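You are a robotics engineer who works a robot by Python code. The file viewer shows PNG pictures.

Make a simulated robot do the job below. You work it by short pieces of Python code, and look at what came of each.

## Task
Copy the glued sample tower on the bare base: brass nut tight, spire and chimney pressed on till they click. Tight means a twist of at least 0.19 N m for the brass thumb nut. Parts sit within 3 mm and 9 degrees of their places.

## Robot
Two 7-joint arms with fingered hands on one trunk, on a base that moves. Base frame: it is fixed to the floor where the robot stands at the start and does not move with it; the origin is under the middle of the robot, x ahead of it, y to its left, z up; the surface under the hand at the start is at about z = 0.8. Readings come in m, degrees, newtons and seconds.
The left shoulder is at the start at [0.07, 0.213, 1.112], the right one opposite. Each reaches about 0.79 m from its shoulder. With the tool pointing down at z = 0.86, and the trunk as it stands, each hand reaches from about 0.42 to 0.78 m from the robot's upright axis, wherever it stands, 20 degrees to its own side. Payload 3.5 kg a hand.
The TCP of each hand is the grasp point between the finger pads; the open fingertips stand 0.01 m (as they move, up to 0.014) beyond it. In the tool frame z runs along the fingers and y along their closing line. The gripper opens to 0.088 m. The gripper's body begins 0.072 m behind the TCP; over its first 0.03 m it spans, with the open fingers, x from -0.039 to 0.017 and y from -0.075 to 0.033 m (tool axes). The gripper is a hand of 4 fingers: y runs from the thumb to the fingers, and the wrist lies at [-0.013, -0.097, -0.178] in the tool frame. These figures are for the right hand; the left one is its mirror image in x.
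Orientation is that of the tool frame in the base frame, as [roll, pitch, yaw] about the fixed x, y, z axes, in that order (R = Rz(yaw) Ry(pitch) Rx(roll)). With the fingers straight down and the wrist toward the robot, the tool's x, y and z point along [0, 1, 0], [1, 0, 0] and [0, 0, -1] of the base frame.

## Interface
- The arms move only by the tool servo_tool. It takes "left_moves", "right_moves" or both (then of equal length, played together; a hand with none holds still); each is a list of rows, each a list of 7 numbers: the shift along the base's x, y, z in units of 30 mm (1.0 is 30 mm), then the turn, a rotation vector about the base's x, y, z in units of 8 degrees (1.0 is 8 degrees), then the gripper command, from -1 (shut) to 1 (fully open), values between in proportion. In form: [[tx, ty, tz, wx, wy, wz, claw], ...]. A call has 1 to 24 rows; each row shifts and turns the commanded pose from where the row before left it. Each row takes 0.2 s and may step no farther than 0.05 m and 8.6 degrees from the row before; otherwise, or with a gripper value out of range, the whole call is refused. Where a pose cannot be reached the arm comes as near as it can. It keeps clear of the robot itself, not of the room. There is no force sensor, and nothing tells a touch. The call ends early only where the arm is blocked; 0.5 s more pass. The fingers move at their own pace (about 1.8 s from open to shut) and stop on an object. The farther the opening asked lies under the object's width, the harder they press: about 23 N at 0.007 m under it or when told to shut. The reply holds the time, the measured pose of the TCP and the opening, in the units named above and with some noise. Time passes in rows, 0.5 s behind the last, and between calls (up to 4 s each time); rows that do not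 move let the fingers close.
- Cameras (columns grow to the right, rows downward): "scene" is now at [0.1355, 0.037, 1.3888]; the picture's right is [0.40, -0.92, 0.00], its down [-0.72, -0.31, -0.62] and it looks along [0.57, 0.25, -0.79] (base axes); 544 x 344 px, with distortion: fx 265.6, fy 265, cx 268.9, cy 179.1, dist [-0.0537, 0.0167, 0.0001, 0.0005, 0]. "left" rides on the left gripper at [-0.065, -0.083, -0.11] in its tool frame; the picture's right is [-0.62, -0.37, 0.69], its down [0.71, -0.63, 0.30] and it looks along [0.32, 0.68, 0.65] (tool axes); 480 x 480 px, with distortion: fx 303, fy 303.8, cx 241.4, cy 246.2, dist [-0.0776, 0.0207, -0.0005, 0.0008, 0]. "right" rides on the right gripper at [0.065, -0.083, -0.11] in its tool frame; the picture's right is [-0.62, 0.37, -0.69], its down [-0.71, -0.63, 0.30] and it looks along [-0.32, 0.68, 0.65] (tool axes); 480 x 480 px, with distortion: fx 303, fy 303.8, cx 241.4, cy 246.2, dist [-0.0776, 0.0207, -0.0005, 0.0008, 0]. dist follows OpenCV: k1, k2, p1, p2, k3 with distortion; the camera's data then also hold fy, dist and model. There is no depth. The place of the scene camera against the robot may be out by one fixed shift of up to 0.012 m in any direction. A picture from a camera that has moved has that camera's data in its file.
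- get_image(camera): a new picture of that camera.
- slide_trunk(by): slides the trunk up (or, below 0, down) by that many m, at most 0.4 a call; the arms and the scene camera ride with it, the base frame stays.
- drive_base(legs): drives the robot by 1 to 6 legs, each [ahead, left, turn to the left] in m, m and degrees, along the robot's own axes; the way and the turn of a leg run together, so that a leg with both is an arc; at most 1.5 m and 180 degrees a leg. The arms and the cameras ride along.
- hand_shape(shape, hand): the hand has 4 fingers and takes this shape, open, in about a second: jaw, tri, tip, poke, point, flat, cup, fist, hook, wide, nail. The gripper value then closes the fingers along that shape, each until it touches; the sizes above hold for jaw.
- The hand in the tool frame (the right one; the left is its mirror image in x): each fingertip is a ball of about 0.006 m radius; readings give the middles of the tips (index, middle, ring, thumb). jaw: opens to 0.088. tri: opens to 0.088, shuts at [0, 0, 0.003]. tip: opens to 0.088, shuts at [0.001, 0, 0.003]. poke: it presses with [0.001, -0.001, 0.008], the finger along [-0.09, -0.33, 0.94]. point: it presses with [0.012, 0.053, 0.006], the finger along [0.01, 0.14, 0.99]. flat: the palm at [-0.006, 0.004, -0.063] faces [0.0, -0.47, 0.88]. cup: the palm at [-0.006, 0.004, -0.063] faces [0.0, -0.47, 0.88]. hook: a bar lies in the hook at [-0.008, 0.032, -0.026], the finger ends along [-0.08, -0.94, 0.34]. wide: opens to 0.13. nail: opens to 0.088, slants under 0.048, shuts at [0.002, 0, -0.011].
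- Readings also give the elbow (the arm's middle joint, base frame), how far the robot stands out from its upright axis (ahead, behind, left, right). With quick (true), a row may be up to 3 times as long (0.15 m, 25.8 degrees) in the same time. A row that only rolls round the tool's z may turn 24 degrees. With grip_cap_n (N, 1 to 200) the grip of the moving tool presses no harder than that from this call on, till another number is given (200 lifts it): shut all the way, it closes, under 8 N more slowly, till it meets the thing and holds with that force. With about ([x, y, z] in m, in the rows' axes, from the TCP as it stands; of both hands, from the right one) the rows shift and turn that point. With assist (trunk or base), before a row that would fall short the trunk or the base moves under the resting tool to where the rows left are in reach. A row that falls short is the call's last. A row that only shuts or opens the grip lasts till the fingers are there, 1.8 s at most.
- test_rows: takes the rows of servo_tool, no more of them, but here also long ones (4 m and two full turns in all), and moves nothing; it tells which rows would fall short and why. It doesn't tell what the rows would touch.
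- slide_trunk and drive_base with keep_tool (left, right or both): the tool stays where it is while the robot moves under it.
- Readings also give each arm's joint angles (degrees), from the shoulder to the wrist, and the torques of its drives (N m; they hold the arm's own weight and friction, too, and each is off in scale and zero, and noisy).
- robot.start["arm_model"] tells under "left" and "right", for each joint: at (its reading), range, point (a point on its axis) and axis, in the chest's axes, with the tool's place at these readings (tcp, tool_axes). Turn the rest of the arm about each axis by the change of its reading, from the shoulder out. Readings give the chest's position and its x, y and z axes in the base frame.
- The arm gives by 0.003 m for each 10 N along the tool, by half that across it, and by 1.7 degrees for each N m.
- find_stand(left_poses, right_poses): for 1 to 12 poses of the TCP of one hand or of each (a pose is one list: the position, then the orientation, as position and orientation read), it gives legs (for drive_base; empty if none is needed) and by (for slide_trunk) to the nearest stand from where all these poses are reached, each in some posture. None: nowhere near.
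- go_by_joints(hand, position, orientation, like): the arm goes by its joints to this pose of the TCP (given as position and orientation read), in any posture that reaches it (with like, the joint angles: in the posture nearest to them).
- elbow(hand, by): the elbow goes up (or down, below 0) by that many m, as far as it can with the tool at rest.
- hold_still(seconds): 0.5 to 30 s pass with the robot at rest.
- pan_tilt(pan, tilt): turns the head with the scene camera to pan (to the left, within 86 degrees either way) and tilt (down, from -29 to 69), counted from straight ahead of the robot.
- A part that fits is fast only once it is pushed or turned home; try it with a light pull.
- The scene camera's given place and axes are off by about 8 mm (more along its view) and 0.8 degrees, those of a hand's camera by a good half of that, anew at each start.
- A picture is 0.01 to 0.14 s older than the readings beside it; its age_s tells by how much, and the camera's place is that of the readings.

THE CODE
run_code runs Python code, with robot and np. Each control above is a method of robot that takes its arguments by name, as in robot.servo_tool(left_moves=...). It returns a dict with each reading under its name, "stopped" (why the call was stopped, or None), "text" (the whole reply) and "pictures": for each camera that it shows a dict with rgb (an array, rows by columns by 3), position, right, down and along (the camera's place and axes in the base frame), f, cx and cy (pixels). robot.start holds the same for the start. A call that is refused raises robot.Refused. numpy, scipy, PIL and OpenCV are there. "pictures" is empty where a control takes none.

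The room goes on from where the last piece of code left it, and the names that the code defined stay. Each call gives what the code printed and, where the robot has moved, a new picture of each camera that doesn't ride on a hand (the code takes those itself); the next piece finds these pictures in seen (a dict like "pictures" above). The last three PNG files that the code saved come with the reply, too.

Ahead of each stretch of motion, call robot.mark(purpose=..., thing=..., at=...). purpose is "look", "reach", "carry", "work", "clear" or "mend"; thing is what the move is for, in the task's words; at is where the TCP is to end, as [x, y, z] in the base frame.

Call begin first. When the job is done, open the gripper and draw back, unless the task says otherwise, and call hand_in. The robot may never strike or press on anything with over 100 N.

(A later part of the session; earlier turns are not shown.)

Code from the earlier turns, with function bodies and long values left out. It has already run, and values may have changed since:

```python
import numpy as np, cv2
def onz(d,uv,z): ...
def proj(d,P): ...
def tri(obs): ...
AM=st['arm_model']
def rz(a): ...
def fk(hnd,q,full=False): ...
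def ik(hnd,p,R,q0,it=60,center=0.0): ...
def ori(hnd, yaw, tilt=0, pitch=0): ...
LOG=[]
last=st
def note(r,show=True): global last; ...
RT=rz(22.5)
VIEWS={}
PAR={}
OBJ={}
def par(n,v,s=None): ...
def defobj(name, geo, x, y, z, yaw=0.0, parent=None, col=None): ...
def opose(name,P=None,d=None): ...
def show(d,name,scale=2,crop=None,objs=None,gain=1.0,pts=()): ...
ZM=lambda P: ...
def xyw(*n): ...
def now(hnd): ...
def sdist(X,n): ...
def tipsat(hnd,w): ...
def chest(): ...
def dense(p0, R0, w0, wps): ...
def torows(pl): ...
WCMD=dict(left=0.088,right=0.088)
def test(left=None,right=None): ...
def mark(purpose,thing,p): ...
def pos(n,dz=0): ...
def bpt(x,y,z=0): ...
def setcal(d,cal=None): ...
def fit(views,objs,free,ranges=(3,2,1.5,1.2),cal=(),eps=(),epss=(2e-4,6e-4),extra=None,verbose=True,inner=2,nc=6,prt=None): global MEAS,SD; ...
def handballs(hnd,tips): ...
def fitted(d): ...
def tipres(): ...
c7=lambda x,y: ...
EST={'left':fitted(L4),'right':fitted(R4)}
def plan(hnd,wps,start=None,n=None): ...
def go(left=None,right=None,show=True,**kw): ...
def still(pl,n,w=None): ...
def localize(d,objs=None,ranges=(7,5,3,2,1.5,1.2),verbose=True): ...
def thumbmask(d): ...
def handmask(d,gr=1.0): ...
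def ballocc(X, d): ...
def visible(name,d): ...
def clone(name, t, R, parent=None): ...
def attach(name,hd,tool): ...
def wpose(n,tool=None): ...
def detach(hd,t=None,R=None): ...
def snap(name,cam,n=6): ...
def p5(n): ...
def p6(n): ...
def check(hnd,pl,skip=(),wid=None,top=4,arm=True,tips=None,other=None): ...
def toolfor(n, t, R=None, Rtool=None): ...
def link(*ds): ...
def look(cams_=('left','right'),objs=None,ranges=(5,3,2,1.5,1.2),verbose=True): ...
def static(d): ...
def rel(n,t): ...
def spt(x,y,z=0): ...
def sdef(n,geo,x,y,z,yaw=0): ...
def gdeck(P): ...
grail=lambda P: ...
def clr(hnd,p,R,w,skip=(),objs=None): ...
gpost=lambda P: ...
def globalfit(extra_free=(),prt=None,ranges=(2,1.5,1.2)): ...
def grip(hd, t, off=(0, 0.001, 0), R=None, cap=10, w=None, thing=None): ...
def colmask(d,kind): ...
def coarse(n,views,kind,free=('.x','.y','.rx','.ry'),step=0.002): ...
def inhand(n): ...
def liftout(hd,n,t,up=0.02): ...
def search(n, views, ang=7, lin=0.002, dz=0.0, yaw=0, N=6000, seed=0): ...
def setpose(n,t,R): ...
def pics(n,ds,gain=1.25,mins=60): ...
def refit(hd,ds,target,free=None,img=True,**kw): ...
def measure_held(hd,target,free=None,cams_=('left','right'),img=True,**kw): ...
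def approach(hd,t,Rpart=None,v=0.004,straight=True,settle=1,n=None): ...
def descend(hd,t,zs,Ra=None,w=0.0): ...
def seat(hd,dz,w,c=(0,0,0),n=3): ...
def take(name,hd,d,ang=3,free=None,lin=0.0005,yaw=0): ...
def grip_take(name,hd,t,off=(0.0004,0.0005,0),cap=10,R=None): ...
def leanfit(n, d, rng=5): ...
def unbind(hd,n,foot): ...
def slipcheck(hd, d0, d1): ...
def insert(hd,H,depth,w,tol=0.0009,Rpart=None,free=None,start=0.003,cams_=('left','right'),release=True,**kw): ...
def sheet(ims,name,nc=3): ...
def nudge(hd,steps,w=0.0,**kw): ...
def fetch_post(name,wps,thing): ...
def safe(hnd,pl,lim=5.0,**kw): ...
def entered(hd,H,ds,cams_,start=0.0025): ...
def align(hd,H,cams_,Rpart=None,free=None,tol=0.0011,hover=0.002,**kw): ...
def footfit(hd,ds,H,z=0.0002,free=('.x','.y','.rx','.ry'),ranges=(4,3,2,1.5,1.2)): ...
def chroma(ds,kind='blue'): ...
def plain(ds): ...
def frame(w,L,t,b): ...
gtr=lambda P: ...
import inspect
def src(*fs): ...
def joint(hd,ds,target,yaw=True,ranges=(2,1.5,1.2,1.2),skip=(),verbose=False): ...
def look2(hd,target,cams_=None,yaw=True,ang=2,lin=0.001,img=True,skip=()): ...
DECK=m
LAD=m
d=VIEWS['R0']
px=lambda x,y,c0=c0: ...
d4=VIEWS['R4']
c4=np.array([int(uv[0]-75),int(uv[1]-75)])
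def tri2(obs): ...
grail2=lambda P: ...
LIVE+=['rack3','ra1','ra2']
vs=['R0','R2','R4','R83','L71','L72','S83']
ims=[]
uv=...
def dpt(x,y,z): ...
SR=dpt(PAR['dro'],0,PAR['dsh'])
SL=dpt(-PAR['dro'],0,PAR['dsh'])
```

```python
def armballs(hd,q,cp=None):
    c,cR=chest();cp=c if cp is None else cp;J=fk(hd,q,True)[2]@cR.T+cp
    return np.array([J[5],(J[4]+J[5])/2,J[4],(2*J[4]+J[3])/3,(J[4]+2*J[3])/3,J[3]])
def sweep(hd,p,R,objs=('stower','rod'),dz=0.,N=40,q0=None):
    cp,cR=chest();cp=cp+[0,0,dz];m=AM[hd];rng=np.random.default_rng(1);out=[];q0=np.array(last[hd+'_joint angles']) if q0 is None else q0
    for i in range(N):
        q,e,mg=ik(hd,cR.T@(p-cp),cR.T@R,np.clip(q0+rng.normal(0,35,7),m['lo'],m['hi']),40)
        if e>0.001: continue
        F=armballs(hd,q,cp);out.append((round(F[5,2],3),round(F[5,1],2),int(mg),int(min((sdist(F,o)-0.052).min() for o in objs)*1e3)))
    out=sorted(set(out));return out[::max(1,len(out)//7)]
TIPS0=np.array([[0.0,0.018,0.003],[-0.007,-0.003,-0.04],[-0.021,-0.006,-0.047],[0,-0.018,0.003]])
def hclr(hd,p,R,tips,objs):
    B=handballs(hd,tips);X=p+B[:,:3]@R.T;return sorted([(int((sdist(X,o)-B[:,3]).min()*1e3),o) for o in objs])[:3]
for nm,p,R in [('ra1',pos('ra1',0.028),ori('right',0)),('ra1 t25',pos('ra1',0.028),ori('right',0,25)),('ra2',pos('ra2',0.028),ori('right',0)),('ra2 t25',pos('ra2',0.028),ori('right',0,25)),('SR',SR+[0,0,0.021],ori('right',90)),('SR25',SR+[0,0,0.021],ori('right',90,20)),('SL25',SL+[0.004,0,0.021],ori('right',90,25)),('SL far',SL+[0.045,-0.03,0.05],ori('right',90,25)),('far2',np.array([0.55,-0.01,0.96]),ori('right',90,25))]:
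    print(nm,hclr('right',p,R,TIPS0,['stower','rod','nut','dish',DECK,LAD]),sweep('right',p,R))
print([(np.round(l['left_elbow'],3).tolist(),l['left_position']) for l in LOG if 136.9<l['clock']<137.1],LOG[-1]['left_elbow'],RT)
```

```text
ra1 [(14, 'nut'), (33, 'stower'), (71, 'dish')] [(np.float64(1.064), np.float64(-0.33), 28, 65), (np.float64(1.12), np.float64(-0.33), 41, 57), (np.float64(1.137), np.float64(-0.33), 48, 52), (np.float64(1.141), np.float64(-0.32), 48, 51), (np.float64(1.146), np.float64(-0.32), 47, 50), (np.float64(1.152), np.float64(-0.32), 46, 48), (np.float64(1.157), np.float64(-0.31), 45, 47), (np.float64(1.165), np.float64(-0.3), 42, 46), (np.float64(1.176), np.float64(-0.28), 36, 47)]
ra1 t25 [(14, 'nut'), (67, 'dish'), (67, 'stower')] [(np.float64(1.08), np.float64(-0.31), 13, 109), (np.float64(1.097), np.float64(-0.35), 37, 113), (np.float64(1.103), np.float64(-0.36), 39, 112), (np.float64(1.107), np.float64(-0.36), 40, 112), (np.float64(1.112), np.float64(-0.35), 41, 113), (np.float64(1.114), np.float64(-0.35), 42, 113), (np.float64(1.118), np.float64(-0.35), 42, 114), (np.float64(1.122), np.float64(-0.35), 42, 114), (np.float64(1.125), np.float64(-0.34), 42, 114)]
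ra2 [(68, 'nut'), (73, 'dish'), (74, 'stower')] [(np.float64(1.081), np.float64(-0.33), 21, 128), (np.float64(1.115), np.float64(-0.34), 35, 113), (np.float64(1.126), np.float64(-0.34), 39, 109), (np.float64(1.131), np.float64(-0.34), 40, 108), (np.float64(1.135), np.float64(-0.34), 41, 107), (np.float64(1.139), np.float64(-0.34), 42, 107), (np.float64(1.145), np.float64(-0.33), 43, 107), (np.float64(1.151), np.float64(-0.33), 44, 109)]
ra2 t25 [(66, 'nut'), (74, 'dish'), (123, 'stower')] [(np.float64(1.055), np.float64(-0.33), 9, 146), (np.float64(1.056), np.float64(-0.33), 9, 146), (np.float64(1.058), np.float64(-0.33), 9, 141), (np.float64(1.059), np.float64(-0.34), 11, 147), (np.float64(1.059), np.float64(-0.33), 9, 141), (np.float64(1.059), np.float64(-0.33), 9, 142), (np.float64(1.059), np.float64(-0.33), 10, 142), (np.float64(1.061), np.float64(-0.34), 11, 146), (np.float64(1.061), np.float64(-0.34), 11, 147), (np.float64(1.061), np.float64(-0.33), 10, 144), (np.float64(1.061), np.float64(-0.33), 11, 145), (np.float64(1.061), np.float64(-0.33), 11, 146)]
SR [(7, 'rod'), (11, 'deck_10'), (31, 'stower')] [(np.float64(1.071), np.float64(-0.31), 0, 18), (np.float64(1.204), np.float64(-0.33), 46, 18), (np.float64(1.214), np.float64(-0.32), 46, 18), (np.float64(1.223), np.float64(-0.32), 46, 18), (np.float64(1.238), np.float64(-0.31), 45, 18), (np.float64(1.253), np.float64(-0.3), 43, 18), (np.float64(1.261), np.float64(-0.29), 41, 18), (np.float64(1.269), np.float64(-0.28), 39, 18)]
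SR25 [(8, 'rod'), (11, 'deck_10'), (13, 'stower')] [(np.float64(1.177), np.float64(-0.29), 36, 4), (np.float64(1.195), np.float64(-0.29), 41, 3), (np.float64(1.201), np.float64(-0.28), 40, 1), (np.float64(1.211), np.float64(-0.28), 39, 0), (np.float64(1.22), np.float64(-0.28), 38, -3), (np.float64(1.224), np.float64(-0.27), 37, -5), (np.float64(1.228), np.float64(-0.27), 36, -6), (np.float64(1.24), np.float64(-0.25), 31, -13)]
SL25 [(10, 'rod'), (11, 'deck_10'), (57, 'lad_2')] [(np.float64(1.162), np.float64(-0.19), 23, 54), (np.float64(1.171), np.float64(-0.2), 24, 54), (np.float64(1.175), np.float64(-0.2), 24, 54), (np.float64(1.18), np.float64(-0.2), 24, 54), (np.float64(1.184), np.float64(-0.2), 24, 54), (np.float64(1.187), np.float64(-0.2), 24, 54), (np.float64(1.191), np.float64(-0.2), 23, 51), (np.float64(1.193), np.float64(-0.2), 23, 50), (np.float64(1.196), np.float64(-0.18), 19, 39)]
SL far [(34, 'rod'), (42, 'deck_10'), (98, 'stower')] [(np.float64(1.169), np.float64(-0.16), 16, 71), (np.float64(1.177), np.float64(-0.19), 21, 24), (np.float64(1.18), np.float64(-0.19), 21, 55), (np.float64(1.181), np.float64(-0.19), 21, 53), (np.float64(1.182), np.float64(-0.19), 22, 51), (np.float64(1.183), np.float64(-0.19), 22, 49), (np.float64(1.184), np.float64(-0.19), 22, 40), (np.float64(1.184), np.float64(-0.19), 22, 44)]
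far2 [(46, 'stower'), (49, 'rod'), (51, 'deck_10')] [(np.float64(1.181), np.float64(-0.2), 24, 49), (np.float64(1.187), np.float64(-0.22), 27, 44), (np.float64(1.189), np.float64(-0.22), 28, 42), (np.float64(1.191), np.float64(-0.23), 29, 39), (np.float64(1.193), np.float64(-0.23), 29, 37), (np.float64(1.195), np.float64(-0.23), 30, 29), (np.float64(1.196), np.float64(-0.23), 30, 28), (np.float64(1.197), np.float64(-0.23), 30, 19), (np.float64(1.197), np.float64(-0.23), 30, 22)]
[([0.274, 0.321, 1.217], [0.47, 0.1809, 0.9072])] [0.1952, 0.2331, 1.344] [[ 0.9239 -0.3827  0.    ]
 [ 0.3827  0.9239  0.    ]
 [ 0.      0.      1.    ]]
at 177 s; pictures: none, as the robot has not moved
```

```python
Rr=ori('right',0.3,25);OFFR=np.array([0.0002,-0.0005,0.0033]);t,R=opose('ra1');tpr=t+R@[0,-0.003,PAR['rH']-0.002];gr=tpr-Rr@OFFR
mark('reach','first yellow rail and gear',gr)
note(robot.hand_shape(shape='tip',hand='right'),False);WCMD['right']=0.088;print(last['right_fingertips'],last['right_grip_width'])
print(OBJ['gear']['geo'](PAR),pos('gear'))
for yaw in (20,30,45,60): print(yaw,clr('left',pos('gear',0.0095),ori('left',yaw,33),0.064,skip=('gear',)),sweep('left',pos('gear',0.0095),ori('left',yaw,33),objs=('chim',),N=15))
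```

```text
[[0.0009, 0.0487, 0.0016], [-0.0064, -0.0021, -0.0373], [-0.021, -0.0061, -0.047], [0.0, -0.0485, 0.0015]] 0.0821
[('rev', 0, 0, [(np.float64(0.024559240564821984), 0), (np.float64(0.024559240564821984), np.float64(0.009086061460611741))]), ('circ', 0, 0, np.float64(0.009086061460611741), np.float64(0.003537917622466462))] [0.6759 0.4491 0.8119]
20 ([(1, 'mat', 21), (55, 'rack1', 4)], 43) [(np.float64(1.048), np.float64(0.41), 18, 179), (np.float64(1.1), np.float64(0.4), 37, 179), (np.float64(1.1), np.float64(0.43), 44, 178), (np.float64(1.102), np.float64(0.42), 44, 179), (np.float64(1.104), np.float64(0.41), 40, 179), (np.float64(1.104), np.float64(0.42), 43, 179), (np.float64(1.105), np.float64(0.41), 40, 179), (np.float64(1.105), np.float64(0.41), 41, 179), (np.float64(1.105), np.float64(0.41), 42, 179), (np.float64(1.105), np.float64(0.42), 42, 179)]
30 ([(1, 'mat', 21), (51, 'rack1', 53)], 55) [(np.float64(1.119), np.float64(0.43), 55, 156), (np.float64(1.122), np.float64(0.43), 55, 156), (np.float64(1.124), np.float64(0.43), 55, 156), (np.float64(1.125), np.float64(0.43), 55, 156), (np.float64(1.129), np.float64(0.42), 55, 156), (np.float64(1.13), np.float64(0.42), 55, 156), (np.float64(1.133), np.float64(0.42), 55, 156), (np.float64(1.135), np.float64(0.42), 55, 156), (np.float64(1.136), np.float64(0.41), 54, 156), (np.float64(1.137), np.float64(0.41), 54, 156), (np.float64(1.138), np.float64(0.4), 53, 156), (np.float64(1.138), np.float64(0.4), 54, 156), (np.float64(1.139), np.float64(0.39), 52, 156)]
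45 ([(1, 'mat', 21), (46, 'rack1', 53)], 61) [(np.float64(1.134), np.float64(0.43), 66, 121), (np.float64(1.144), np.float64(0.43), 63, 121), (np.float64(1.149), np.float64(0.42), 62, 121), (np.float64(1.154), np.float64(0.42), 61, 121), (np.float64(1.162), np.float64(0.4), 60, 121), (np.float64(1.167), np.float64(0.39), 59, 121), (np.float64(1.17), np.float64(0.38), 58, 121)]
60 ([(1, 'mat', 21), (45, 'rack1', 53)], 59) [(np.float64(1.141), np.float64(0.42), 62, 85), (np.float64(1.144), np.float64(0.42), 63, 85), (np.float64(1.159), np.float64(0.41), 61, 85), (np.float64(1.161), np.float64(0.4), 60, 85), (np.float64(1.164), np.float64(0.4), 60, 85), (np.float64(1.166), np.float64(0.4), 59, 85), (np.float64(1.169), np.float64(0.39), 59, 85), (np.float64(1.176), np.float64(0.38), 58, 85), (np.float64(1.181), np.float64(0.37), 55, 85), (np.float64(1.182), np.float64(0.36), 54, 85), (np.float64(1.185), np.float64(0.32), 43, 85), (np.float64(1.185), np.float64(0.35), 49, 85), (np.float64(1.185), np.float64(0.35), 50, 85)]
at 178 s; pictures: scene
```

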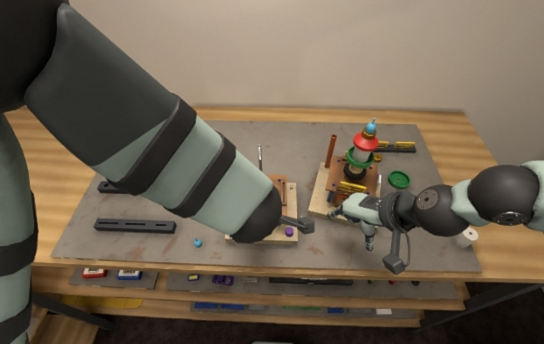

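```python
def both(wl,wr,settle=1):
    a=plan('left',wl);b=plan('right',wr);N=max(len(a),len(b))-1
    return still(plan('left',wl,n=N),settle),still(plan('right',wr,n=N),settle)
Rl=ori('left',25,33);tpl=pos('gear',0.0068);gl=tpl-Rl@np.array([0,-0.0005,0.003]);el=EST['left'][0];er=EST['right'][0]
wl=[dict(p=el+[-0.002,0.003,0.032],v=0.014,r=0.012),dict(p=[0.46,0.16,0.975],R=ori('left',5,8),w=0.03,v=0.04,r=0.05),dict(p=[0.60,0.38,0.965],R=ori('left',20,28),w=0.06,v=0.045,r=0.06),dict(p=gl+[-0.004,-0.004,0.045],R=Rl,w=0.066,v=0.04,r=0.025),dict(p=gl+[0,0,0.016],v=0.02,r=0.008),dict(p=gl+[0,0,0.005],v=0.012)]
wr=[dict(p=[0.435,-0.25,0.935],R=ori('right',25,8),w=0.06,v=0.04,r=0.06),dict(p=[0.60,-0.315,0.935],R=ori('right',5,22),w=0.035,v=0.045,r=0.06),dict(p=gr+[-0.004,0,0.04],R=Rr,w=0.022,v=0.04,r=0.025),dict(p=gr+[0,0,0.014],v=0.02,r=0.008),dict(p=gr+[0,0,0.002],v=0.012)]
pL,pR=both(wl,wr);check('left',pL,top=6,other=pR);check('right',pR,top=6,other=pL);test(pL,pR)
```

```text
left rows 19 margin 6 err 0.0000 [('lad_2', 4.3, 0, 10), ('mat', 5.9, 17, 21), ('deck_10', 7.2, 0, 21), ('gear', 8.2, 17, 21), ('rod', 19.3, 0, 15), ('p2_2', 30.1, 0, 21)]
right rows 19 margin 6 err 0.0000 [('ra1', 10.1, 17, 10), ('stower', 15.4, 3, 21), ('rack3', 17.1, 17, 10), ('nut', 18.0, 17, 10), ('ra2', 21.3, 17, 39), ('mat', 26.6, 17, 10)]
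left every row is in reach
left fingertips at the last pose, as now bent (base frame): [[0.463, 0.685, 0.825], [0.429, 0.691, 0.857], [0.416, 0.7, 0.855], [0.442, 0.663, 0.825]]
right every row is in reach
right fingertips at the last pose, as now bent (base frame): [[0.824, 0.033, 0.845], [0.789, -0.009, 0.881], [0.792, -0.025, 0.881], [0.735, -0.006, 0.847]]
at 178 s; pictures: scene
```

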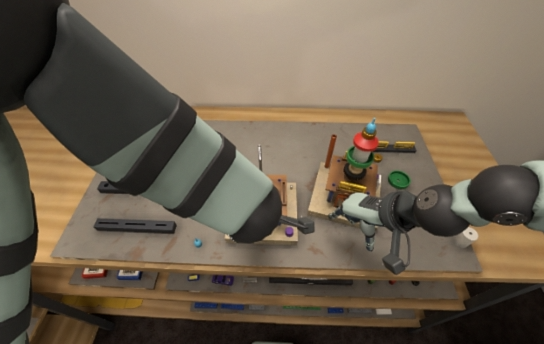

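```python
wr[0]=dict(p=[0.42,-0.27,0.94],R=ori('right',25,8),w=0.05,v=0.04,r=0.06);wr[1]['p']=[0.60,-0.325,0.935]
pL,pR=both(wl,wr);safe('right',pR,9,top=4,other=pL)
go(pL,pR)
def relfit(hd,name,free,ranges=(5,3,2,1.5,1.2),others=True):
    d,=look((hd,),objs=[o for o in LIVE if o not in(name,'stower') and not OBJ[o]['parent']])
    fit([d],[name],[name+k for k in free],ranges=ranges);return d
dr=relfit('right','ra1',('.x','.y','.yaw'));dl=relfit('left','gear',('.x','.y'))
show(dr,'a.png',2,gain=1.2);show(dl,'b.png',2,gain=1.4)
t,R=opose('ra1');tpr=t+R@[0,-0.003,PAR['rH']-0.002];tpl=pos('gear',0.0068)
for hd,tp in(('right',tpr),('left',tpl)): print(hd,EST[hd][1].T@(tp-EST[hd][0])*1e3,(tp-EST[hd][0])*1e3,last[hd+'_fingertips'])
```

```text
right rows 19 margin 6 err 0.0000 [('ra1', 10.1, 17, 10), ('rack3', 17.1, 17, 10), ('nut', 18.0, 17, 10), ('ra2', 21.3, 17, 39)]
t 183.2 left at [0.6765 0.4508 0.8269] err mm [ 0.8  -0.03  0.62] deg [ 0.33 -0.04 -0.14] w 0.0651 q [101.9, 50.6, 26.1, 56.7, -7.7, -17.9, -13.9]
t 183.2 right at [ 0.7299 -0.2845  0.8443] err mm [-0.32  3.67 -1.66] deg [ 0.15  0.15 -0.09] w 0.024 q [95.4, 33.7, 48.6, 45.8, 13.2, -28.8, -38.7]
R84 med 0.30 n 295 eps [-0.1 -0.3 -0.6 -0.2 -0.5 -1.1] sd [0.22 0.15 0.09 0.8  1.14 0.5 ]
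    right fit-plan mm [-0.58  3.98 -1.15] deg [ 0.12  0.18 -0.03]
med|r| R84:0.19/79
ra1.x=729.64(0.06)  ra1.y=-283.51(0.05)  ra1.yaw=0.46(0.26)
L85 med 0.08 n 16 eps [ 0.1  0.9  0.3 -1.2  0.9  0.4] sd [0.43 0.58 1.14 1.72 1.52 1.13]
    left fit-plan mm [ 0.12 -0.03 -0.33] deg [ 0.3   0.04 -0.17]
med|r| L85:0.44/95
gear.x=675.85(0.06)  gear.y=448.67(0.05)
right [-3.6788  0.024   2.4225] [ 0.0233 -2.3025 -3.7551] [[-0.0003, 0.017, 0.0036], [-0.0072, -0.0033, -0.0386], [-0.0214, -0.0059, -0.0457], [0.0001, -0.0171, 0.0026]]
left [ 2.2801 -0.8475  7.0712] [ 0.0404 -2.0776 -7.1834] [[-0.0002, 0.0384, 0.0027], [0.0072, -0.0028, -0.04], [0.0211, -0.0061, -0.048], [0.0002, -0.04, 0.0021]]
at 183 s; pictures: scene, a.png, b.png
```

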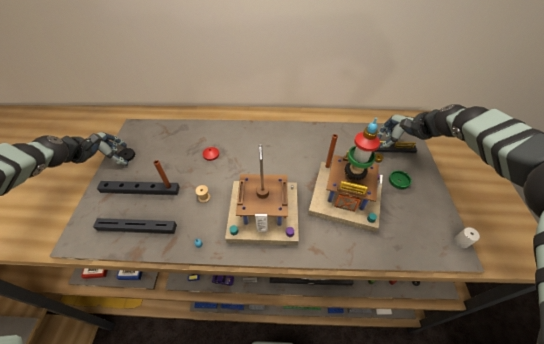

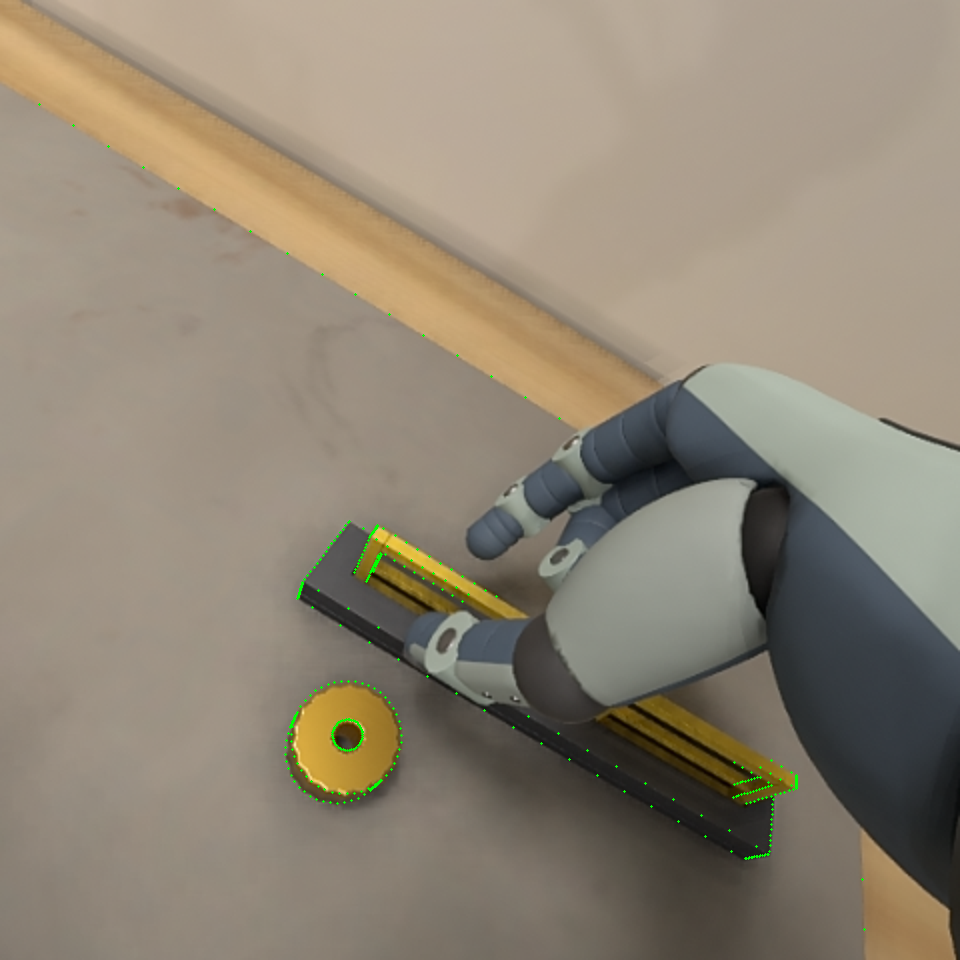

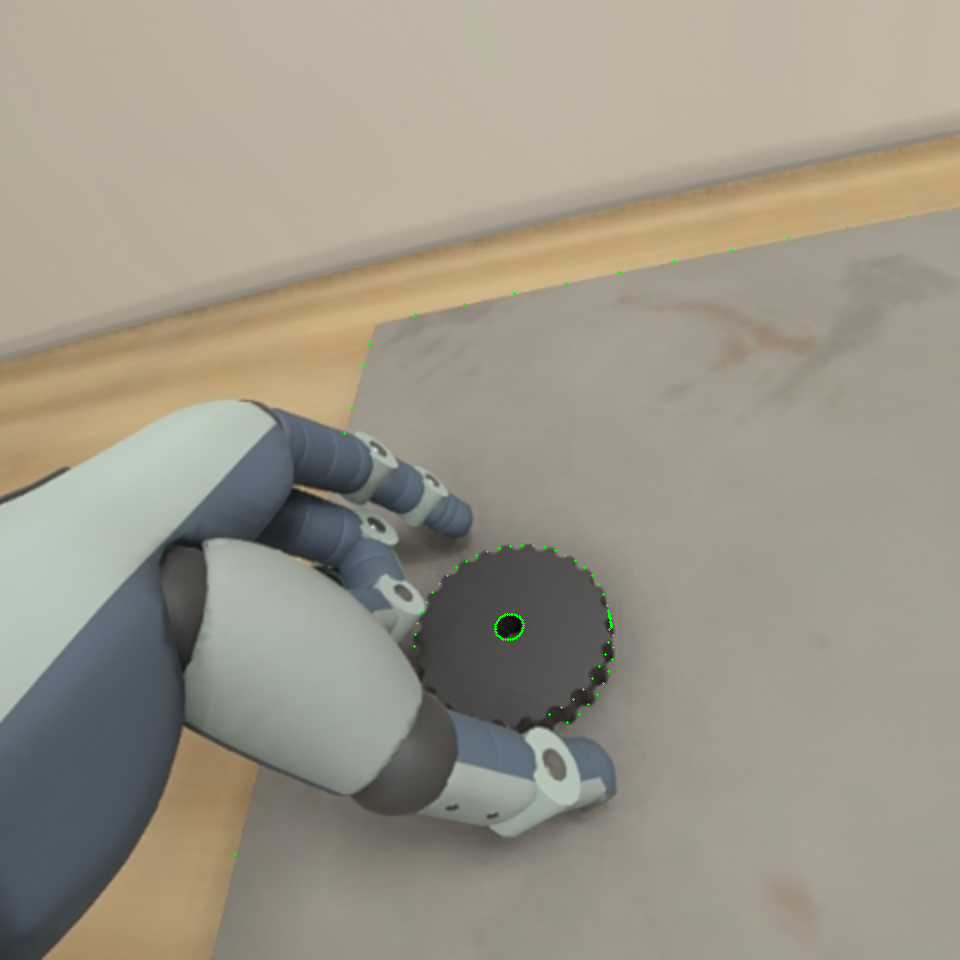

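```python
def grippl(hd,t,off):
    R=EST[hd][1];g=np.array(t)-R@np.array(off);w=WCMD[hd];p=EST[hd][0]
    return [(p,R,w),(g+[0,0,0.3*(p-g)[2]],R,w),(g,R,w),(g,R,w),(g,R,0.0)]
go(grippl('left',tpl,(0,-0.0006,0.003)),grippl('right',tpr,(0,-0.0003,0.0033)),grip_cap_n=5)
print(last['left_fingertips'],last['right_fingertips'])
def takerel(name,hd,free=None):
    # localize, refit the part where it stands, then attach it to the hand
    d,=look((hd,),objs=[o for o in LIVE if o not in(name,'stower') and not OBJ[o]['parent']]);n=take(name,hd,d);return n,d
nr,dr=takerel('ra1','right');fit([dr],[nr],[nr+k for k in('.x','.y','.yaw','.ry')],ranges=(2,1.5,1.2));inhand(nr)
nl,dl=takerel('gear','left');fit([dl],[nl],[nl+k for k in('.x','.y')],ranges=(3,2,1.5,1.2));t,R=opose(nl);print('gear mid in tool',(t+R@[0,0,0.0068])*1e3)
pics(nr,[dr]);uv=proj(dl,wpose(nl)[0][None])[0];show(dl,'b.png',5,(uv[0]-80,uv[1]-80,uv[0]+80,uv[1]+80),gain=1.5)
```

```text
t 185.8 left at [0.6747 0.4495 0.823 ] err mm [-0.97 -0.87  1.74] deg [0.01 0.03 0.06] w 0.0441 q [101.3, 50.5, 26.3, 56.5, -8.0, -17.7, -13.9]
t 185.8 right at [ 0.7289 -0.2884  0.8463] err mm [-1.13 -0.5   2.27] deg [-0.02 -0.03  0.02] w 0.0 q [95.5, 34.0, 48.4, 45.5, 13.1, -29.3, -38.8]
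[[0.0001, 0.0269, 0.0026], [0.007, -0.0033, -0.0461], [0.0213, -0.006, -0.0527], [0.0003, -0.0317, 0.0021]] [[0.0012, 0.007, 0.0031], [-0.0074, -0.0028, -0.042], [-0.0206, -0.0058, -0.0493], [0.0002, -0.0036, 0.0018]]
R86 med 0.34 n 299 eps [ 0.3  0.5  0.2 -0.7 -0.3  0.5] sd [0.23 0.15 0.08 0.8  1.15 0.52]
    right fit-plan mm [-1.31 -1.06  1.91] deg [-0.    0.01 -0.01]
ra1_1 origin in hand [-7.71  1.1  29.31] axis at tips [4.63 1.  ] lean [24.32 -0.19]
med|r| R86:0.28/72
ra1_1.x=0.96(0.64)  ra1_1.y=0.11(0.08)  ra1_1.yaw=0.28(0.42)  ra1_1.ry=-1.06(1.39)
ra1_1 origin in hand [-7.6   2.06 29.35] axis at tips [4.75 1.43] lean [24.31 -1.24]
L87 med 0.06 n 17 eps [-0.5 -0.  -0.1 -0.4  0.5  0.4] sd [0.41 0.58 1.14 1.69 1.48 1.11]
    left fit-plan mm [-1.08 -0.48  1.92] deg [0.01 0.07 0.03]
gear_1 origin in hand [ 4.71  0.58 10.35] axis at tips [-0.01  0.58] lean [-30.93   0.04]
med|r| L87:0.56/93
gear_1.x=-1.37(0.07)  gear_1.y=-0.35(0.05)
gear mid in tool [ 1.2514 -0.8102  4.4887]
at 186 s; pictures: scene, a.png, b.png
```

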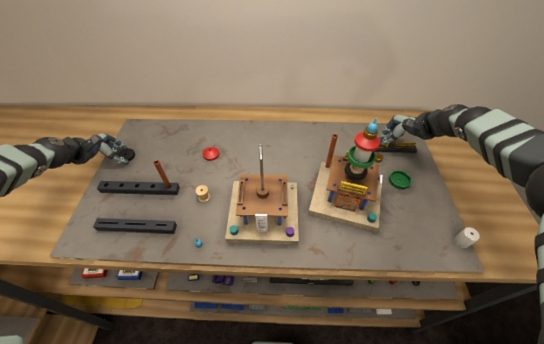

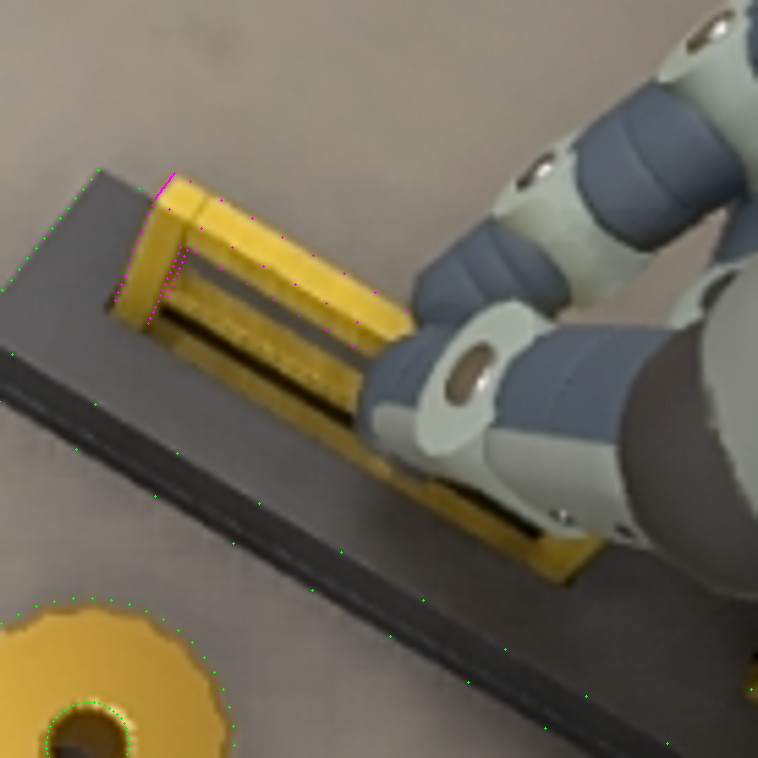

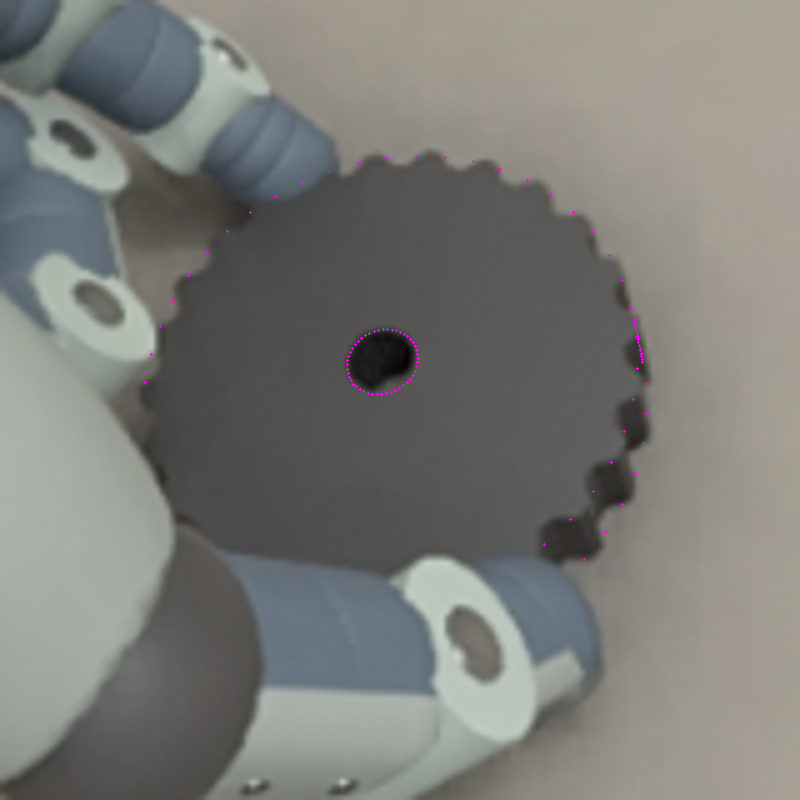

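```python
mark('mend','deeper pinch on rail and gear',gr)
RA1=detach('right');GEAR=detach('left')
def easepl(hd,dv,w):
    p,R=EST[hd];q=p+np.array(dv)*1e-3;return [(p,R,0.0),(p,R,w),(q,R,w),(q,R,w)]
go(easepl('left',(-0.7,-0.3,-2.2),0.055),easepl('right',(0.8,0.8,-2.9),0.012))
dr=relfit('right',RA1,('.x','.y','.yaw'),ranges=(2,1.5,1.2));dl=relfit('left',GEAR,('.x','.y'),ranges=(3,2,1.5,1.2))
t,R=opose(RA1);tpr=t+R@[0,-0.003,PAR['rH']-0.002];t,R=opose(GEAR);tpl=t+R@[0,0,0.0068]
def tipmid(hd): T=np.array(last[hd+'_fingertips']);return EST[hd][0]+EST[hd][1]@((T[0]+T[3])/2)
for hd,tp in(('right',tpr),('left',tpl)): print(hd,'target - tips',(tp-tipmid(hd))*1e3,last[hd+'_fingertips'])
pics(RA1,[dr]);uv=proj(dl,tpl[None])[0];show(dl,'b.png',5,(uv[0]-80,uv[1]-80,uv[0]+80,uv[1]+80),gain=1.5)
```

```text
t 187.4 left at [0.6741 0.4501 0.8225] err mm [0.2  0.51 1.53] deg [ 0.05 -0.03 -0.04] w 0.0562 q [101.2, 50.6, 26.3, 56.5, -8.1, -17.6, -13.8]
t 187.4 right at [ 0.7292 -0.2875  0.8422] err mm [-0.22  0.69 -0.79] deg [0.08 0.05 0.07] w 0.0125 q [94.6, 33.5, 48.5, 44.5, 12.6, -29.6, -38.8]
R88 med 0.33 n 292 eps [ 0.9  0.6  0.1 -0.3  0.1 -0.5] sd [0.22 0.15 0.08 0.79 1.13 0.51]
    right fit-plan mm [-0.18 -0.44 -0.86] deg [0.05 0.06 0.08]
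med|r| R88:0.19/80
ra1_2.x=-0.42(0.06)  ra1_2.y=-0.09(0.06)  ra1_2.yaw=-0.21(0.25)
L89 med 0.06 n 17 eps [ 0.2 -0.4 -0.1  0.4  0.1 -1.3] sd [0.41 0.59 1.14 1.7  1.48 1.12]
    left fit-plan mm [0.5  0.18 1.78] deg [ 0.   -0.06  0.  ]
med|r| L89:0.54/94
gear_2.x=0.03(0.06)  gear_2.y=-0.09(0.05)
right target - tips [1.0286 0.7842 0.8729] [[-0.0001, 0.0124, 0.0032], [-0.007, -0.0037, -0.0397], [-0.022, -0.0059, -0.0473], [0.0008, -0.0135, 0.0016]]
left target - tips [-0.0748  0.3166 -1.6571] [[-0.0002, 0.0325, 0.0026], [0.0075, -0.003, -0.0402], [0.0208, -0.0056, -0.0472], [-0.0002, -0.0338, 0.0033]]
at 187 s; pictures: scene, a.png, b.png
```

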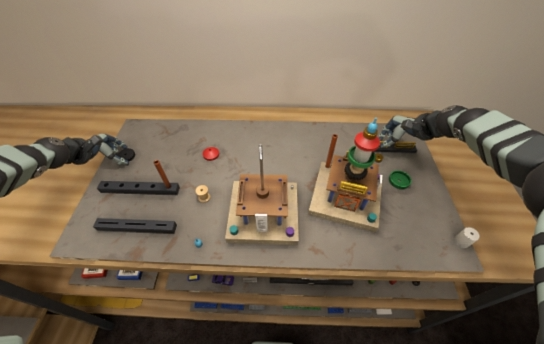

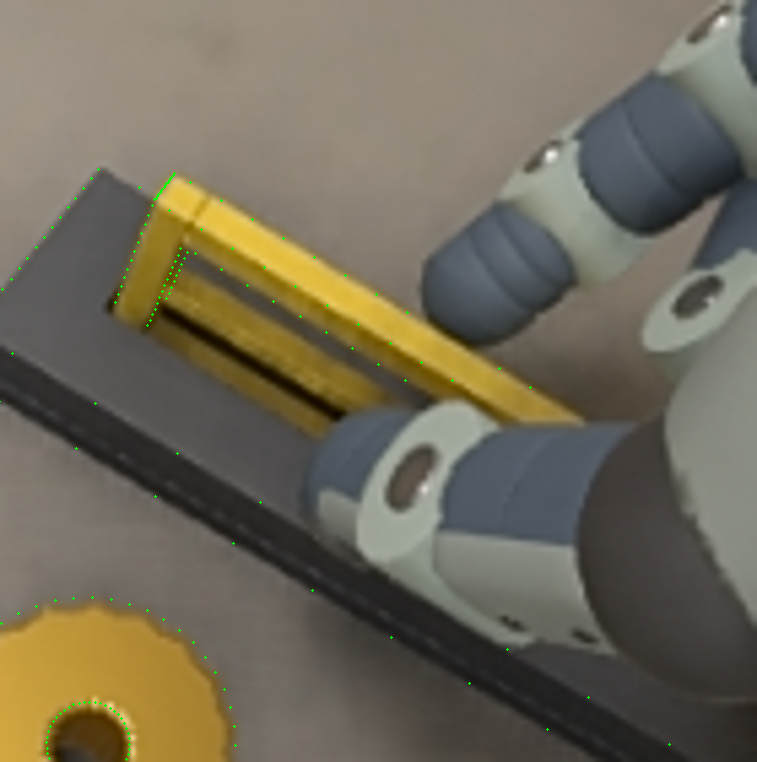

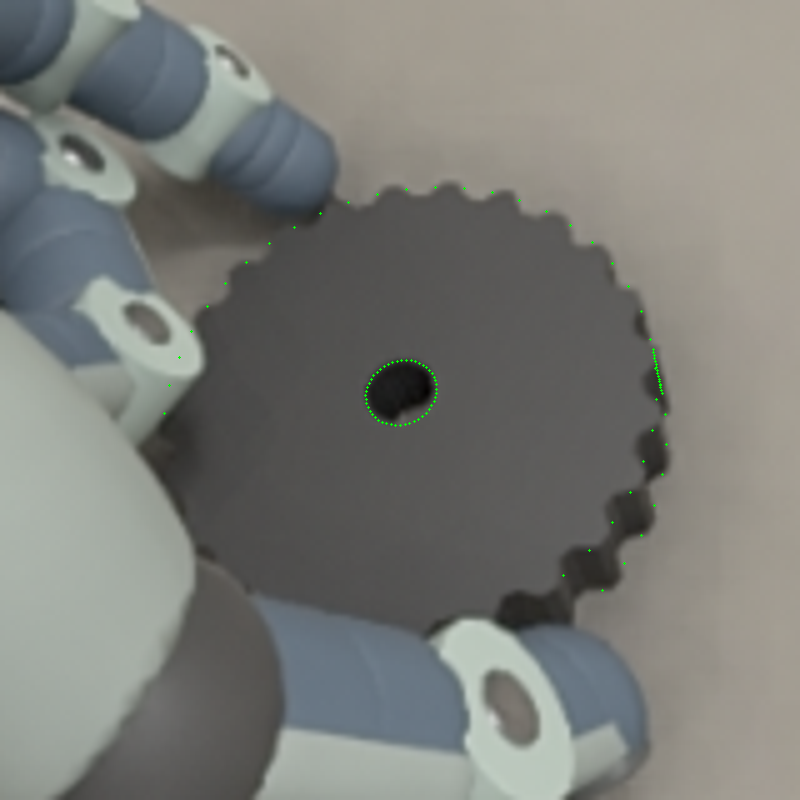

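```python
for l in LOG[-4:]: print(l['clock'],l['left_joint torques'],l['left_joint angles'],np.round(RT.T@np.array(l['left_position']),4),l['right_joint torques'])
q=np.array(last['left_joint angles']);pp,RR,P,A=fk('left',q,True);print(np.round(np.cross(A,pp-P)[:,2],3))
```

```text
177.8 [12.97, 5.12, 1.11, -1.91, 0.46, 0.3, -0.01] [147.2, -10.2, 45.6, 131.4, 42.7, 12.0, 42.2] [0.4429 0.0362 0.9105] [11.15, -3.51, 3.84, -0.5, -0.82, 0.06, 0.11]
183.2 [20.08, -3.01, 3.31, -2.81, -0.63, 0.22, -0.02] [101.9, 50.6, 26.1, 56.7, -7.7, -17.9, -13.9] [0.6755 0.4509 0.8273] [20.72, -1.16, 2.92, -4.07, -1.0, -0.02, 0.06]
185.8 [19.8, -2.9, 3.38, -2.89, -0.66, 0.22, -0.01] [101.3, 50.5, 26.3, 56.5, -8.0, -17.7, -13.9] [0.675  0.4513 0.823 ] [20.83, -0.7, 2.56, -2.68, -0.78, 0.01, 0.04]
187.4 [17.11, -3.37, 3.03, -2.48, -0.42, -0.01, -0.04] [101.2, 50.6, 26.3, 56.5, -8.1, -17.6, -13.8] [0.6745 0.4511 0.8225] [21.13, -1.19, 2.8, -3.65, -1.01, -0.04, 0.14]
[ 0.572 -0.046  0.294 -0.223 -0.168  0.053  0.023]
at 187 s; pictures: none, as the robot has not moved
```

```python
p,R=EST['left'];q=p+[0,0,0.0021];pr,Rr_=EST['right']
go([(p,R,WCMD['left']),(q,R,WCMD['left']),(q,R,0.0)],[(pr,Rr_,WCMD['right']),(pr,Rr_,WCMD['right']),(pr,Rr_,0.0)],grip_cap_n=5)
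print(last['left_fingertips'],last['right_fingertips'],last['left_joint torques'])
nr,dr=takerel(RA1,'right');fit([dr],[nr],[nr+k for k in('.x','.y','.yaw')],ranges=(2,1.5,1.2));inhand(nr)
nl,dl=takerel(GEAR,'left');fit([dl],[nl],[nl+k for k in('.x','.y')],ranges=(3,2,1.5,1.2));t,R=opose(nl);print('gear mid in tool',(t+R@[0,0,0.0068])*1e3)
pics(nr,[dr]);uv=proj(dl,wpose(nl)[0][None])[0];show(dl,'b.png',5,(uv[0]-80,uv[1]-80,uv[0]+80,uv[1]+80),gain=1.5)
el=EST['left'][0];er=EST['right'][0]
RPd=opose(DECK)[1];print(np.degrees(np.arctan2(RPd[1,0],RPd[0,0])))
RP=RPd@rz(180);H=SL
a,Ra=toolfor(nr,H+[0,0,0.008],R=RP);print(a,np.round(Ra,2))
WAIT=np.array([0.49,0.215,0.965]);RW=ori('left',-62,33)
wl=[dict(p=el+[0,0,0.02],v=0.008,r=0.008),dict(p=[0.65,0.41,0.965],R=ori('left',10,33),v=0.03,r=0.06),dict(p=WAIT,R=RW,v=0.04)]
w1=np.array([0.556,0.02,0.985])
wr=[dict(p=er+[0,0,0.018],v=0.009,r=0.005),dict(p=[0.715,-0.27,1.02],R=ori('right',10,25),v=0.04,r=0.07),dict(p=[0.64,-0.08,1.04],R=ori('right',60,25),v=0.045,r=0.05),dict(p=w1,R=Ra,v=0.04)]
pL,pR=both(wl,wr,0);check('left',pL,top=6,other=pR);check('right',pR,top=6,other=pL,skip=('rack3',));test(pL,pR)
for i in (8,10,12,14,16): print(i,sweep('right',pR[i][0],pR[i][1],N=12))
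```

```text
t 188.9 left at [0.6741 0.4496 0.8227] err mm [-0.37 -0.18 -2.16] deg [-0.09  0.14 -0.16] w 0.0441 q [101.2, 50.5, 26.2, 56.6, -8.0, -17.6, -13.8]
t 188.9 right at [ 0.7297 -0.2877  0.8425] err mm [0.41 0.89 0.33] deg [ 0.03 -0.05 -0.06] w 0.0 q [94.7, 33.5, 48.5, 44.5, 12.6, -29.6, -38.7]
[[-0.0003, 0.027, 0.0029], [0.0064, -0.0033, -0.0441], [0.0211, -0.006, -0.0495], [-0.0014, -0.0311, 0.0025]] [[0.0009, 0.003, 0.0027], [-0.0068, -0.003, -0.0441], [-0.0211, -0.0058, -0.05], [0.0004, -0.0091, 0.0032]] [19.54, -1.91, 3.07, -2.7, -0.6, 0.3, -0.05]
R90 med 0.31 n 298 eps [ 0.8  0.7  0.4 -0.3  1.2 -0.3] sd [0.21 0.14 0.08 0.77 1.1  0.48]
    right fit-plan mm [ 0.6  -0.3  -0.06] deg [-0.03 -0.07 -0.1 ]
ra1_3 origin in hand [-6.12  0.39 25.83] axis at tips [ 4.59 -0.15] lean [24.33 -1.23]
med|r| R90:0.38/56
ra1_3.x=-0.61(0.11)  ra1_3.y=0.73(0.07)  ra1_3.yaw=0.05(0.49)
ra1_3 origin in hand [-5.47 -0.22 26.15] axis at tips [ 5.39 -0.77] lean [24.33 -1.23]
L91 med 0.05 n 17 eps [ 0.3  0.2  0.1  0.4 -0.7 -0.8] sd [0.42 0.58 1.14 1.7  1.47 1.13]
    left fit-plan mm [-0.36 -0.31 -2.34] deg [-0.09  0.1  -0.1 ]
gear_3 origin in hand [ 4.63 -0.12  9.62] axis at tips [ 0.37 -0.12] lean [-30.99  -0.03]
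med|r| L91:0.50/96
gear_3.x=-0.72(0.06)  gear_3.y=-0.05(0.05)
gear mid in tool [ 1.1628 -0.7904  3.7627]
-88.86666995640421
[0.5036 0.0845 0.9386] [[-0.91 -0.01 -0.42]
 [-0.    1.   -0.03]
 [ 0.42 -0.02 -0.91]]
left rows 17 margin 36 err 0.0000 [('mat', 3.9, 0, 21), ('chim', 29.1, 13, 'part'), ('rack1', 56.4, 0, 53), ('spool', 109.8, 16, 'part'), ('deck_10', 110.7, 16, 21), ('tr2_2', 121.2, 16, 21)]
right rows 17 margin 25 err 0.0000 [('mat', 12.5, 1, 'part'), ('ra2', 19.4, 0, 39), ('nut', 20.6, 0, 10), ('rod', 26.7, 16, 'part'), ('deck_10', 48.2, 16, 'part'), ('stower', 50.2, 9, 'part')]
left every row is in reach
left fingertips at the last pose, as now bent (base frame): [[0.39, 0.369, 0.962], [0.387, 0.412, 0.998], [0.394, 0.426, 0.995], [0.345, 0.405, 0.964]]
right every row is in reach
right fingertips at the last pose, as now bent (base frame): [[0.503, 0.232, 0.984], [0.53, 0.238, 1.024], [0.545, 0.241, 1.023], [0.509, 0.221, 0.984]]
8 [(np.float64(1.167), np.float64(-0.31), 19, 153), (np.float64(1.184), np.float64(-0.28), 14, 134), (np.float64(1.187), np.float64(-0.29), 18, 138), (np.float64(1.206), np.float64(-0.33), 42, 149), (np.float64(1.208), np.float64(-0.33), 43, 148), (np.float64(1.209), np.float64(-0.34), 44, 148), (np.float64(1.216), np.float64(-0.34), 47, 148), (np.float64(1.217), np.float64(-0.34), 47, 147), (np.float64(1.218), np.float64(-0.34), 48, 147), (np.float64(1.219), np.float64(-0.34), 48, 147), (np.float64(1.219), np.float64(-0.34), 48, 148), (np.float64(1.22), np.float64(-0.34), 48, 148)]
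10 [(np.float64(1.122), np.float64(-0.27), 4, 96), (np.float64(1.181), np.float64(-0.24), 11, 104), (np.float64(1.211), np.float64(-0.31), 42, 123), (np.float64(1.211), np.float64(-0.31), 42, 124), (np.float64(1.213), np.float64(-0.31), 43, 123), (np.float64(1.218), np.float64(-0.31), 46, 122), (np.float64(1.219), np.float64(-0.31), 46, 122), (np.float64(1.22), np.float64(-0.31), 46, 121)]
12 [(np.float64(1.125), np.float64(-0.24), 5, 51), (np.float64(1.173), np.float64(-0.2), 8, 82), (np.float64(1.21), np.float64(-0.27), 38, 103), (np.float64(1.211), np.float64(-0.27), 38, 102), (np.float64(1.214), np.float64(-0.28), 39, 95), (np.float64(1.214), np.float64(-0.28), 39, 96), (np.float64(1.214), np.float64(-0.28), 39, 97), (np.float64(1.214), np.float64(-0.28), 39, 98)]
14 [(np.float64(1.148), np.float64(-0.23), 21, 29), (np.float64(1.155), np.float64(-0.15), 4, 65), (np.float64(1.207), np.float64(-0.24), 32, 80), (np.float64(1.208), np.float64(-0.25), 34, 65), (np.float64(1.208), np.float64(-0.24), 32, 78), (np.float64(1.209), np.float64(-0.25), 33, 68), (np.float64(1.209), np.float64(-0.25), 33, 69), (np.float64(1.209), np.float64(-0.25), 33, 71), (np.float64(1.209), np.float64(-0.25), 34, 66), (np.float64(1.209), np.float64(-0.25), 34, 68)]
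16 [(np.float64(1.139), np.float64(-0.19), 23, -1), (np.float64(1.17), np.float64(-0.14), 12, 78), (np.float64(1.2), np.float64(-0.22), 27, 44), (np.float64(1.2), np.float64(-0.21), 26, 65), (np.float64(1.2), np.float64(-0.2), 25, 66), (np.float64(1.201), np.float64(-0.22), 27, 47), (np.float64(1.201), np.float64(-0.22), 27, 49), (np.float64(1.201), np.float64(-0.22), 27, 50), (np.float64(1.201), np.float64(-0.21), 26, 63), (np.float64(1.201), np.float64(-0.21), 27, 51), (np.float64(1.202), np.float64(-0.21), 27, 54)]
at 189 s; pictures: scene, a.png, b.png
```

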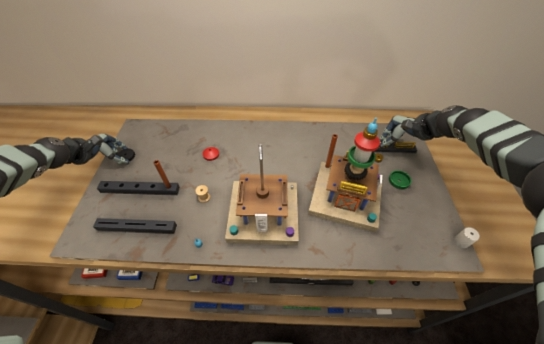

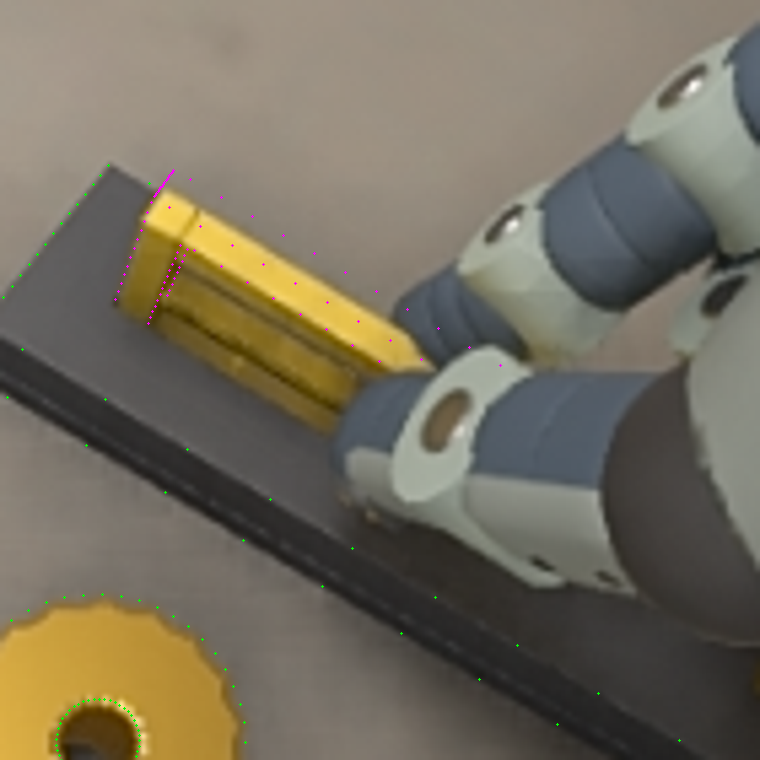

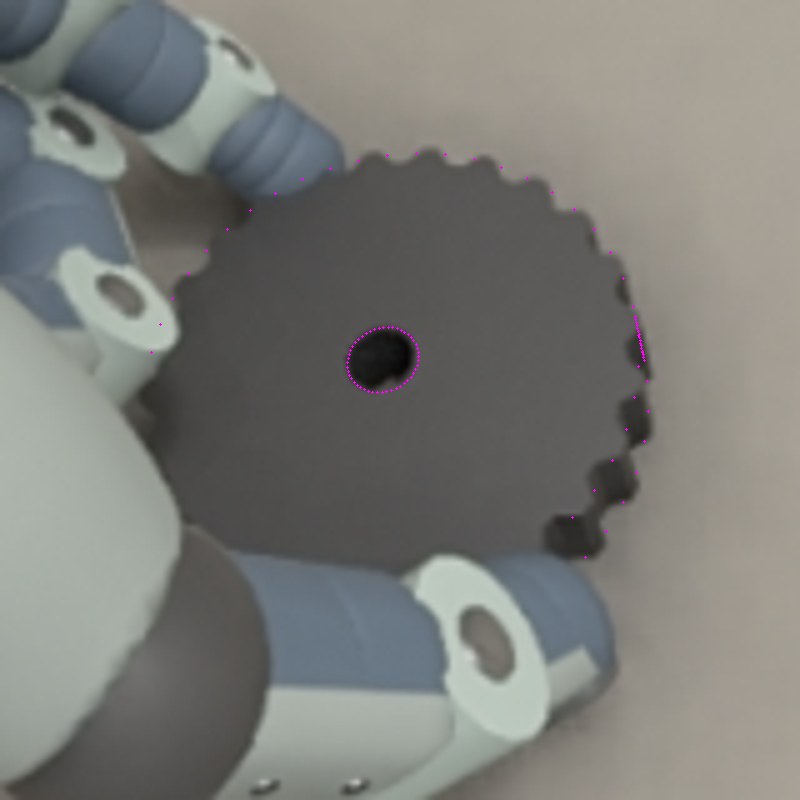

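```python
mark('carry','first yellow rail',a-[0,0,0.015])
pL,pR=both([dict(p=el+[0,0,0.012],v=0.007,r=0.004),dict(p=el+[-0.003,-0.004,0.035],v=0.014)],[dict(p=er+[-0.0008,0,0.012],v=0.007,r=0.004),dict(p=er+[-0.002,0,0.035],v=0.014)],0)
go(pL,pR)
dl,dr=look(('left','right'),objs=[o for o in LIVE if o!='stower' and not OBJ[o]['parent']],verbose=False)
search(nr,[dr],ang=12,lin=0.003,dz=0.001,yaw=5,N=12000);fit([dr],[nr],p6(nr),ranges=(2,1.5,1.2));inhand(nr);rel(nr,H)
search(nl,[dl],ang=3,lin=0.001);fit([dl],[nl],[nl+k for k in('.x','.y')],ranges=(2,1.5,1.2));rel(nl,H)
print(last['left_fingertips'],last['right_fingertips'])
pics(nr,[dr]);uv=proj(dl,wpose(nl)[0][None])[0];show(dl,'b.png',5,(uv[0]-80,uv[1]-80,uv[0]+80,uv[1]+80),gain=1.5)
```

```text
t 190.4 left at [0.6731 0.4455 0.8577] err mm [ 2.02 -0.01  0.16] deg [ 0.07 -0.06  0.1 ] w 0.0439 q [110.1, 51.7, 23.2, 62.6, -3.8, -17.2, -14.8]
t 190.4 right at [ 0.7276 -0.2892  0.8779] err mm [-0.25 -0.31  0.81] deg [0.01 0.1  0.09] w 0.0 q [100.8, 35.3, 47.2, 49.3, 15.7, -29.5, -38.3]
med|r| R92:0.18/111
ra1_3.x=4.66(0.98)  ra1_3.y=1.16(0.26)  ra1_3.z=-8.52(1.92)  ra1_3.rx=0.56(0.39)  ra1_3.ry=1.22(0.52)  ra1_3.yaw=1.12(0.37)
ra1_3 origin in hand [-8.98  2.86 34.25] axis at tips [6.32 2.34] lean [25.19 -0.86]
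ra1_3 rel mm [ 232.21 -366.75  -61.7 ] tilt [-0.6  0.9] yaw 3.30
med|r| L92:0.34/100
gear_3.x=-0.01(0.06)  gear_3.y=-0.14(0.04)
gear_3 rel mm [175.28 360.33 -57.52] tilt [1.41 0.5 ] yaw 0.07
[[-0.0003, 0.027, 0.0029], [0.0065, -0.0037, -0.0475], [0.0215, -0.0051, -0.0532], [0.0006, -0.0309, 0.0022]] [[0.0009, 0.003, 0.0027], [-0.0073, -0.0016, -0.0471], [-0.0204, -0.0049, -0.0539], [0.0004, -0.0091, 0.0032]]
at 190 s; pictures: scene, a.png, b.png
```

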